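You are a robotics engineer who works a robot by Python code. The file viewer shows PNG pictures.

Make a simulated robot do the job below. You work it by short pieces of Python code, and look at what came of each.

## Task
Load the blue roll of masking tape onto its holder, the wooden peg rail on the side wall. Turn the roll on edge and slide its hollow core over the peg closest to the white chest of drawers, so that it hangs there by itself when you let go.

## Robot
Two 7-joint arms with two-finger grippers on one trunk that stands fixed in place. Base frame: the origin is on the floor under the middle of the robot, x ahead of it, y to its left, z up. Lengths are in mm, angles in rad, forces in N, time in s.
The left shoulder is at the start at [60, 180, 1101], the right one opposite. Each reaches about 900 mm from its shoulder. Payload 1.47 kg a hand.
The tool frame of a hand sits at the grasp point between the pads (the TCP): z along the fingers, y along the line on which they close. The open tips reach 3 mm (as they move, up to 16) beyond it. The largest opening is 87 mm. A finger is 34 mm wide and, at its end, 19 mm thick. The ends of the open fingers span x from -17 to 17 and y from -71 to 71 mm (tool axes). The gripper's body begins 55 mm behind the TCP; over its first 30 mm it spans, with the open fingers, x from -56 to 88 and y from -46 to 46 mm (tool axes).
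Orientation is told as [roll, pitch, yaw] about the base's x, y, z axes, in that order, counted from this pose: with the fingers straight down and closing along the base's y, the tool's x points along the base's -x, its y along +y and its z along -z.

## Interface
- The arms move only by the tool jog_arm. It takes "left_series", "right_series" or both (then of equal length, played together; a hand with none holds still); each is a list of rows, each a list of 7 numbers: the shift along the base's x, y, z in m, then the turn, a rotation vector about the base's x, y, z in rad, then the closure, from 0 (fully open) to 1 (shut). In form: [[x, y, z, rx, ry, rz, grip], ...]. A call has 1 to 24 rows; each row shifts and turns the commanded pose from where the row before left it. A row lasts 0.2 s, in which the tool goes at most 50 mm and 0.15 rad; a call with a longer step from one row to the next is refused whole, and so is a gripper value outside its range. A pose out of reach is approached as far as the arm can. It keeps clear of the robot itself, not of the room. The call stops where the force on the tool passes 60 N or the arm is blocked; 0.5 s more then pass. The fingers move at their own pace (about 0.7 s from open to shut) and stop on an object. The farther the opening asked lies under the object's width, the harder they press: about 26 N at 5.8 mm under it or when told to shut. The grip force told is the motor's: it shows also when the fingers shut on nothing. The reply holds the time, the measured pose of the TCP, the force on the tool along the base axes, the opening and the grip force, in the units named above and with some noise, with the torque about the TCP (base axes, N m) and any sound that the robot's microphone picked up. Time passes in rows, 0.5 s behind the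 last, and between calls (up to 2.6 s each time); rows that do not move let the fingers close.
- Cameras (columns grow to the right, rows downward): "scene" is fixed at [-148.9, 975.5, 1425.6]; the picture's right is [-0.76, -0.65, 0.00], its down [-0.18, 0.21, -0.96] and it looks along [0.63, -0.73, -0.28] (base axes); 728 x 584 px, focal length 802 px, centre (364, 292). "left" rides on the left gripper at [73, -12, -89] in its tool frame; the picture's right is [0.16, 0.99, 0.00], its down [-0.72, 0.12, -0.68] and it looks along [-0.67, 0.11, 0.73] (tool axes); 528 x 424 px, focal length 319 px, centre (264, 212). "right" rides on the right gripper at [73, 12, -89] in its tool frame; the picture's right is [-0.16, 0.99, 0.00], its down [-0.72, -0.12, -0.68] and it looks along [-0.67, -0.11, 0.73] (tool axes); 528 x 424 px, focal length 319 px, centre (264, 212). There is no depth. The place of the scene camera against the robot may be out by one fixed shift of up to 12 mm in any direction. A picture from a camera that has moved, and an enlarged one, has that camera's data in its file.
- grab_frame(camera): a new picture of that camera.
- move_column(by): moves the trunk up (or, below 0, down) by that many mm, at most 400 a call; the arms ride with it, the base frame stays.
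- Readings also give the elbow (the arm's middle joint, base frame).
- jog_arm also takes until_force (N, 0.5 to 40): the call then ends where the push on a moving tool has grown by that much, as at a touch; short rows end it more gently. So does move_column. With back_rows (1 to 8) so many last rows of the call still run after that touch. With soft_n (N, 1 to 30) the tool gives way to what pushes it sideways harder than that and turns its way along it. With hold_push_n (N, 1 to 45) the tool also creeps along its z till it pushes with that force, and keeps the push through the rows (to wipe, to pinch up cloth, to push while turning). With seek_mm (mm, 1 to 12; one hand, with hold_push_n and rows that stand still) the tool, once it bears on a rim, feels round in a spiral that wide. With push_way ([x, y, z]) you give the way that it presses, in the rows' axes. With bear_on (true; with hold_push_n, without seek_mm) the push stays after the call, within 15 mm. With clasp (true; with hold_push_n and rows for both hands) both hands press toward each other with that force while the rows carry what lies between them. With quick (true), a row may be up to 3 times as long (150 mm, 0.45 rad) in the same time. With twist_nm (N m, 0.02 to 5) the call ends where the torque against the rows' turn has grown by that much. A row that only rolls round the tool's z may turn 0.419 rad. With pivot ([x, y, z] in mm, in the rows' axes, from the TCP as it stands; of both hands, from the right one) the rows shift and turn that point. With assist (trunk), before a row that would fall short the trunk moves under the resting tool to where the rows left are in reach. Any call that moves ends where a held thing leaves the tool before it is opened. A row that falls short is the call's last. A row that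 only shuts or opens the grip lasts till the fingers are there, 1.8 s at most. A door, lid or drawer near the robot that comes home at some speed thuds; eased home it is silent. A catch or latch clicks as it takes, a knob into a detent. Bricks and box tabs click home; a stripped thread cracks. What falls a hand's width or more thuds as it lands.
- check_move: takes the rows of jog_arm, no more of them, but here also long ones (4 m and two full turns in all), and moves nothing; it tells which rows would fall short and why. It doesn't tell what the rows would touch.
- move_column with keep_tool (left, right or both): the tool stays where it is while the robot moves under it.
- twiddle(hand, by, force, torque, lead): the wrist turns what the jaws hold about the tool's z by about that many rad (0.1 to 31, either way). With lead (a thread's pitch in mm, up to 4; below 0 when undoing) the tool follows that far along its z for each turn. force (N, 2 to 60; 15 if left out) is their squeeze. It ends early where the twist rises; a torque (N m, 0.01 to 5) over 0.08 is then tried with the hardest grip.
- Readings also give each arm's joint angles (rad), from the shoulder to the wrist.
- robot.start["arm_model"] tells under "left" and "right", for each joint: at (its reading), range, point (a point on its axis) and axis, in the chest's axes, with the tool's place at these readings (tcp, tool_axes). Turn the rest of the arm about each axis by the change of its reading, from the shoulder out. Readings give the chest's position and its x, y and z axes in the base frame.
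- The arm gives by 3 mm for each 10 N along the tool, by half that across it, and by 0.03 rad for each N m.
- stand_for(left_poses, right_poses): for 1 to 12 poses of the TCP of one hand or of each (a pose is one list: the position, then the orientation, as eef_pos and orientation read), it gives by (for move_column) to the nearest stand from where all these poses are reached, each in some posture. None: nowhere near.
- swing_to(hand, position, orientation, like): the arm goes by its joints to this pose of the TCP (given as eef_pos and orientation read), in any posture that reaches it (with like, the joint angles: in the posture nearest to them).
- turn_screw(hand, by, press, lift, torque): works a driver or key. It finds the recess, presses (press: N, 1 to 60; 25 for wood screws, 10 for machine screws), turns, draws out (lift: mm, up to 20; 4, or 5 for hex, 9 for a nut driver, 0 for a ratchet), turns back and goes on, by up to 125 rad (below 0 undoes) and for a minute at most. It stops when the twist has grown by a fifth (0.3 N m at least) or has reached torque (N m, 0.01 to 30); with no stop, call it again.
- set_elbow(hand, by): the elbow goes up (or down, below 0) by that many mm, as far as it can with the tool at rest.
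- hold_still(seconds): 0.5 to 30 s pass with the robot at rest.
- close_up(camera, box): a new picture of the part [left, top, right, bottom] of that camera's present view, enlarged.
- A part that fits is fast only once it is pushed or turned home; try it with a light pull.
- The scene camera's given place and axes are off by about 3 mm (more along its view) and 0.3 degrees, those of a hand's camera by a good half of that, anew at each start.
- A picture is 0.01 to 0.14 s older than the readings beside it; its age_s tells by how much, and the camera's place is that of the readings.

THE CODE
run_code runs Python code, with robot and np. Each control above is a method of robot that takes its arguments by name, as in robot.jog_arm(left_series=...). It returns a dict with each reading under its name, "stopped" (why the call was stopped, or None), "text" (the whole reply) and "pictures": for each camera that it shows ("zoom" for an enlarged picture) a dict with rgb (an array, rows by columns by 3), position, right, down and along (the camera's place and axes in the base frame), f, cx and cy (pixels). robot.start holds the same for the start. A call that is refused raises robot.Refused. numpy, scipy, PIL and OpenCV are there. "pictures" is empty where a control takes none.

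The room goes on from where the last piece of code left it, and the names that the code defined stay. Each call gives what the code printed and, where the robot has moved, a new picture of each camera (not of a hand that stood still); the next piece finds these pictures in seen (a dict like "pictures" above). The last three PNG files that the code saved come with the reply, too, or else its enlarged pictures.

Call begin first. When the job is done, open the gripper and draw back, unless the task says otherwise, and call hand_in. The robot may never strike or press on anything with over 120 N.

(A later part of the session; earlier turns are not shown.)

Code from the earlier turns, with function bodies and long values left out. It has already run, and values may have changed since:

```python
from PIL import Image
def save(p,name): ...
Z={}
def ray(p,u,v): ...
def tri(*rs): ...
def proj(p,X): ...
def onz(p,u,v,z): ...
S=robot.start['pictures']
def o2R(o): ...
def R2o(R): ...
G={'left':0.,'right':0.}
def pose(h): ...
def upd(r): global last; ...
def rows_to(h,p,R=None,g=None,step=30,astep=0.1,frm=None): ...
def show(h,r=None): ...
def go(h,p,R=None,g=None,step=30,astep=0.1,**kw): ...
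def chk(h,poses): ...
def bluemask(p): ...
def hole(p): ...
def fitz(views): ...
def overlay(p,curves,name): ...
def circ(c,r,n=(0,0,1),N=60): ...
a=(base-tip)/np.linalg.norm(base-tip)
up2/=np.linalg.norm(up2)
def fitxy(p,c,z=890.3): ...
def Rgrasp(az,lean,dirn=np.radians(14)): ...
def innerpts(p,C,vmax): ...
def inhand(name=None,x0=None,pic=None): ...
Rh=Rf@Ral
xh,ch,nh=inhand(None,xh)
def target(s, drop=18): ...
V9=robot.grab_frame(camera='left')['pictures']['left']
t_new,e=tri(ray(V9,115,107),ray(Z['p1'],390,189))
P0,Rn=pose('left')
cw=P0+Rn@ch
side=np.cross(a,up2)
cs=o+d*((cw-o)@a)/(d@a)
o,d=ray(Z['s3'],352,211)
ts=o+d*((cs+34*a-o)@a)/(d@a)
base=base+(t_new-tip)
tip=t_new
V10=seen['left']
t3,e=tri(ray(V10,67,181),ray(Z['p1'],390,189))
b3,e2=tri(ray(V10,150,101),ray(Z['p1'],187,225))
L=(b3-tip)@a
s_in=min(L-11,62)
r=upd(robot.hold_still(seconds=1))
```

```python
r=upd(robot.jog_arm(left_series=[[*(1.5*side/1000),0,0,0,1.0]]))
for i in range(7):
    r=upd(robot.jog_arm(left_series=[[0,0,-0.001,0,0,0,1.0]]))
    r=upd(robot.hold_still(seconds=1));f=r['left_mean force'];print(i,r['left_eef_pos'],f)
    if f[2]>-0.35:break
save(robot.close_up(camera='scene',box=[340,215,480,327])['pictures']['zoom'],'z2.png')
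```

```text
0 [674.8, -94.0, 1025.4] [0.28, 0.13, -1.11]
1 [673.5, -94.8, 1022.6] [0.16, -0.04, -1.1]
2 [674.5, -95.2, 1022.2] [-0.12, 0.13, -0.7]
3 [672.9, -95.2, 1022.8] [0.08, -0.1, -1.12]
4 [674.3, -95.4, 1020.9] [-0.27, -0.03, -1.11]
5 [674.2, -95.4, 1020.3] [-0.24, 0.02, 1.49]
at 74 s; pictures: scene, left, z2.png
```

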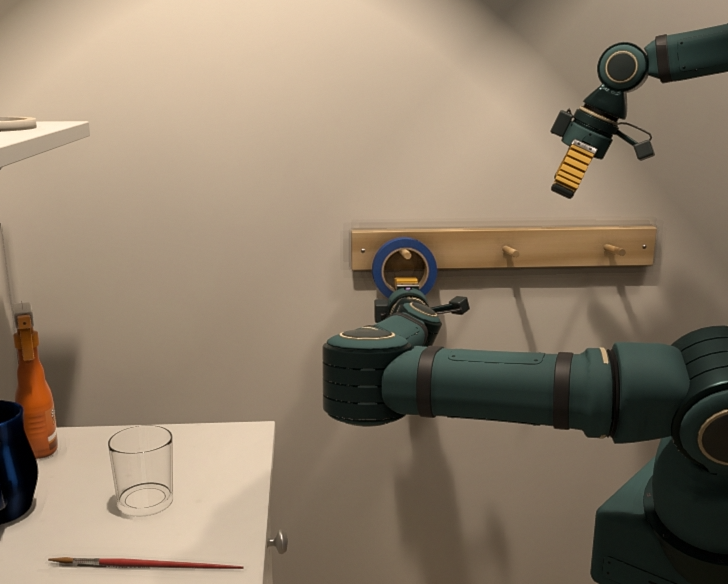

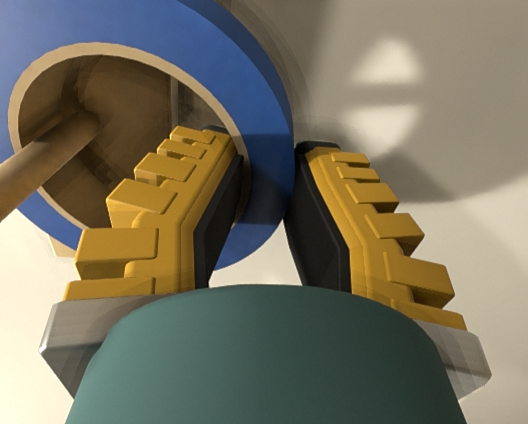

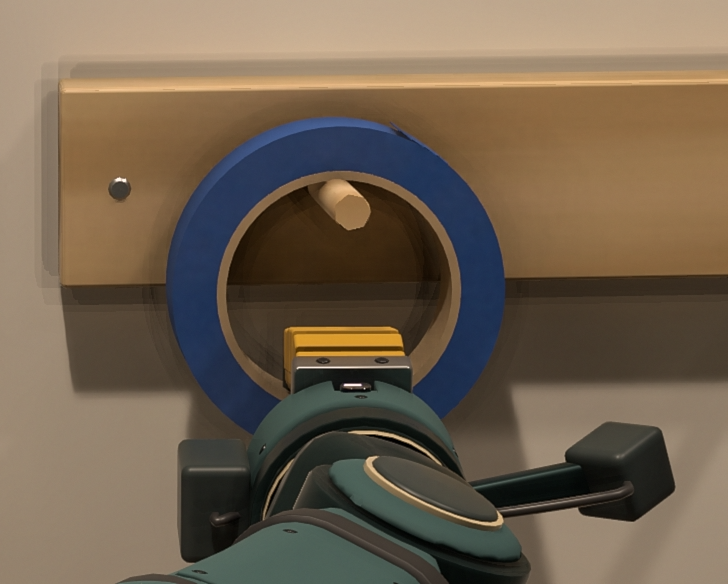

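```python
G['left']=0.52
r=upd(robot.jog_arm(left_series=[[0,0,0,0,0,0,g] for g in (0.9,0.8,0.72,0.64,0.58,0.52,0.52)]));show('left')
r=upd(robot.hold_still(seconds=1.5));print(r['left_mean force'],r['left_gripper_width'])
save(robot.close_up(camera='scene',box=[340,215,480,327])['pictures']['zoom'],'z2.png')
save(robot.close_up(camera='right',box=[200,110,360,238])['pictures']['zoom'],'z3.png')
```

```text
left pos [673.4, -95.8, 1019.5] ori [-1.549, 0.002, 0.733] F [0.4, -0.4, -0.1] T [0.0, -0.02, 0.0] w 43.8 ff 4.1 elbow [388.4, 342.3, 1078.3] q [0.543, 1.414, 1.1, 1.745, -0.424, -0.379, 0.401] stopped None
[-0.01, 0.02, -0.16] 43.8
at 78 s; pictures: scene, left, z2.png, z3.png
```

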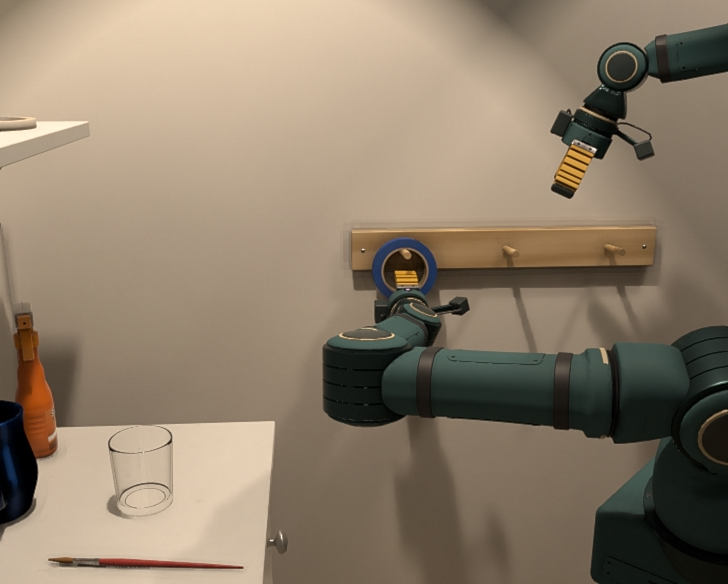

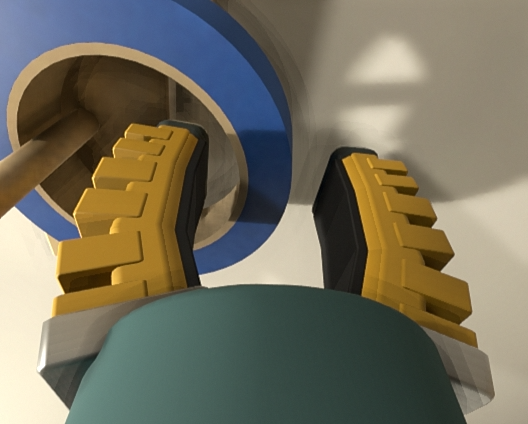

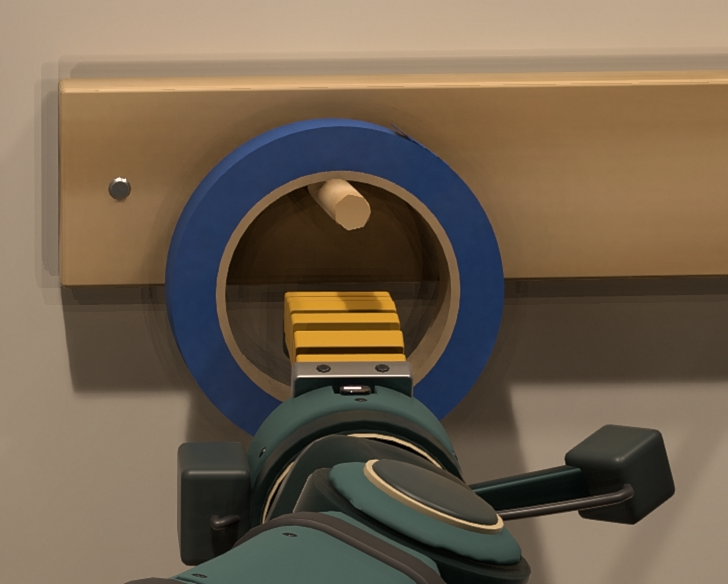

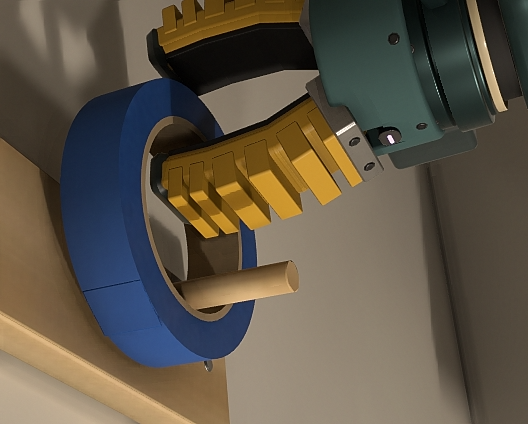

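```python
p,Rn=pose('left')
back=-Rn[:,2]+np.array([0,0,0.02])
r=go('left',p+40*back,None,step=5,until_force=2)
if not r['stopped']:
    r=go('left',p+160*back,None,step=15)
    r=go('left',p+175*back,None,g=0.0,step=5)
r=upd(robot.hold_still(seconds=5));print(r['text'])
save(robot.close_up(camera='scene',box=[335,205,515,349])['pictures']['zoom'],'z1.png')
save(robot.close_up(camera='right',box=[200,110,360,238])['pictures']['zoom'],'z2.png')
A=np.asarray(S['scene']['rgb']).astype('uint8');B=np.asarray(robot.grab_frame(camera='scene')['pictures']['scene']['rgb']).astype('uint8')
Image.fromarray(np.hstack([A[90:,:300],B[90:,:300]])).save('z3.png')
```

```text
left pos [646.5, -64.8, 1020.0] ori [-1.549, 0.002, 0.733] F [0.1, 0.8, 0.9] T [0.0, -0.01, 0.0] w 43.8 ff 4.5 elbow [371.4, 373.4, 1085.8] q [0.637, 1.368, 1.105, 1.874, -0.426, -0.408, 0.398] stopped None
left pos [567.7, 20.3, 1027.6] ori [-1.549, 0.002, 0.736] F [0.4, 0.6, -0.1] T [-0.01, 0.02, 0.02] w 43.8 ff 4.0 elbow [288.0, 463.9, 1092.4] q [0.951, 1.264, 1.161, 2.203, -0.471, -0.419, 0.401] stopped None
left pos [556.2, 36.2, 1027.0] ori [-1.547, 0.002, 0.736] F [0.1, -0.4, 0.3] T [-0.02, 0.03, 0.01] w 87.0 ff 0.1 elbow [275.9, 472.1, 1098.0] q [1.011, 1.258, 1.175, 2.241, -0.489, -0.401, 0.403] stopped None
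t: 88.3
left_eef_pos: [556.4, 35.8, 1027.1]
left_orientation: [-1.55, 0.002, 0.733]
left_wrist_force: [-0.1, 0.6, -0.1]
left_mean force: [-0.01, 0.01, 0.0]
left_ft_torque: [0.01, 0.04, 0.02]
left_gripper_width: 87.0
left_finger_force: 0.1
left_joint angles: [1.009, 1.258, 1.175, 2.241, -0.489, -0.401, 0.403]
left_elbow: [275.9, 472.1, 1098.0]
right_eef_pos: [429.6, -176.6, 1229.6]
right_orientation: [0.0, -0.398, 0.448]
right_wrist_force: [-0.4, -0.6, -0.6]
right_mean force: [0.0, -0.01, 0.0]
right_ft_torque: [-0.02, 0.03, 0.0]
right_gripper_width: 86.7
right_finger_force: 0.1
right_joint angles: [-0.176, -0.157, 0.066, 2.026, -0.279, 0.974, -0.145]
right_elbow: [40.2, -306.9, 1439.3]
trunk travel left (down, up): [-100.0, 130.0]
chest position: [29.8, 0.9, 1096.5]
chest axes: [[1.0, 0.0, 0.0], [0.0, 1.0, 0.0], [0.0, 0.0, 1.0]]
at 88 s; pictures: scene, left, z1.png, z2.png, z3.png
```

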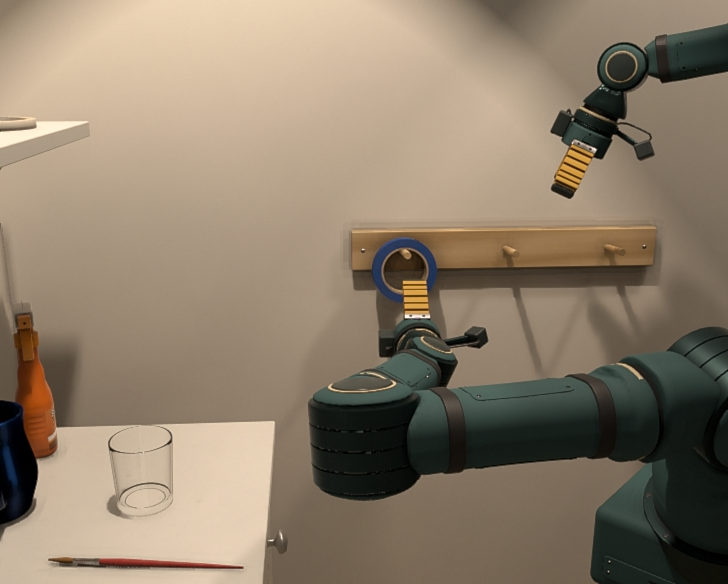

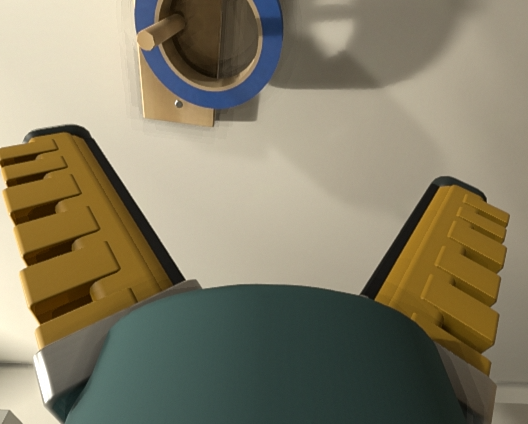

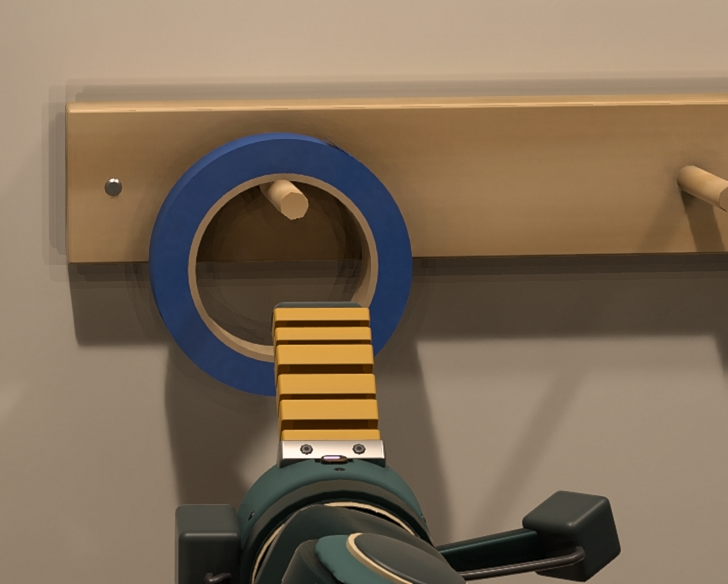

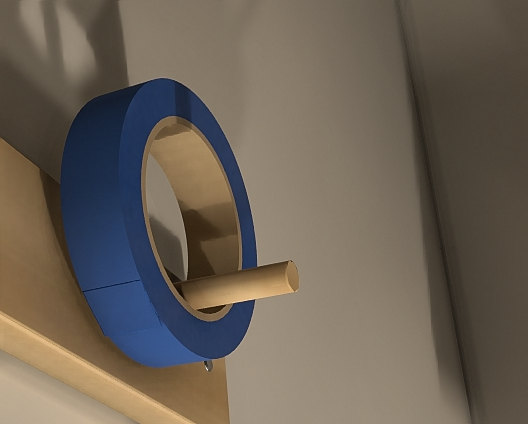

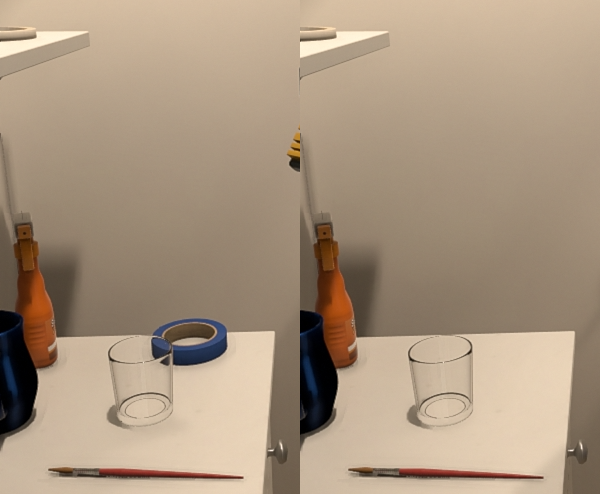

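Request:
hand_in()

```text
Handed in.
```

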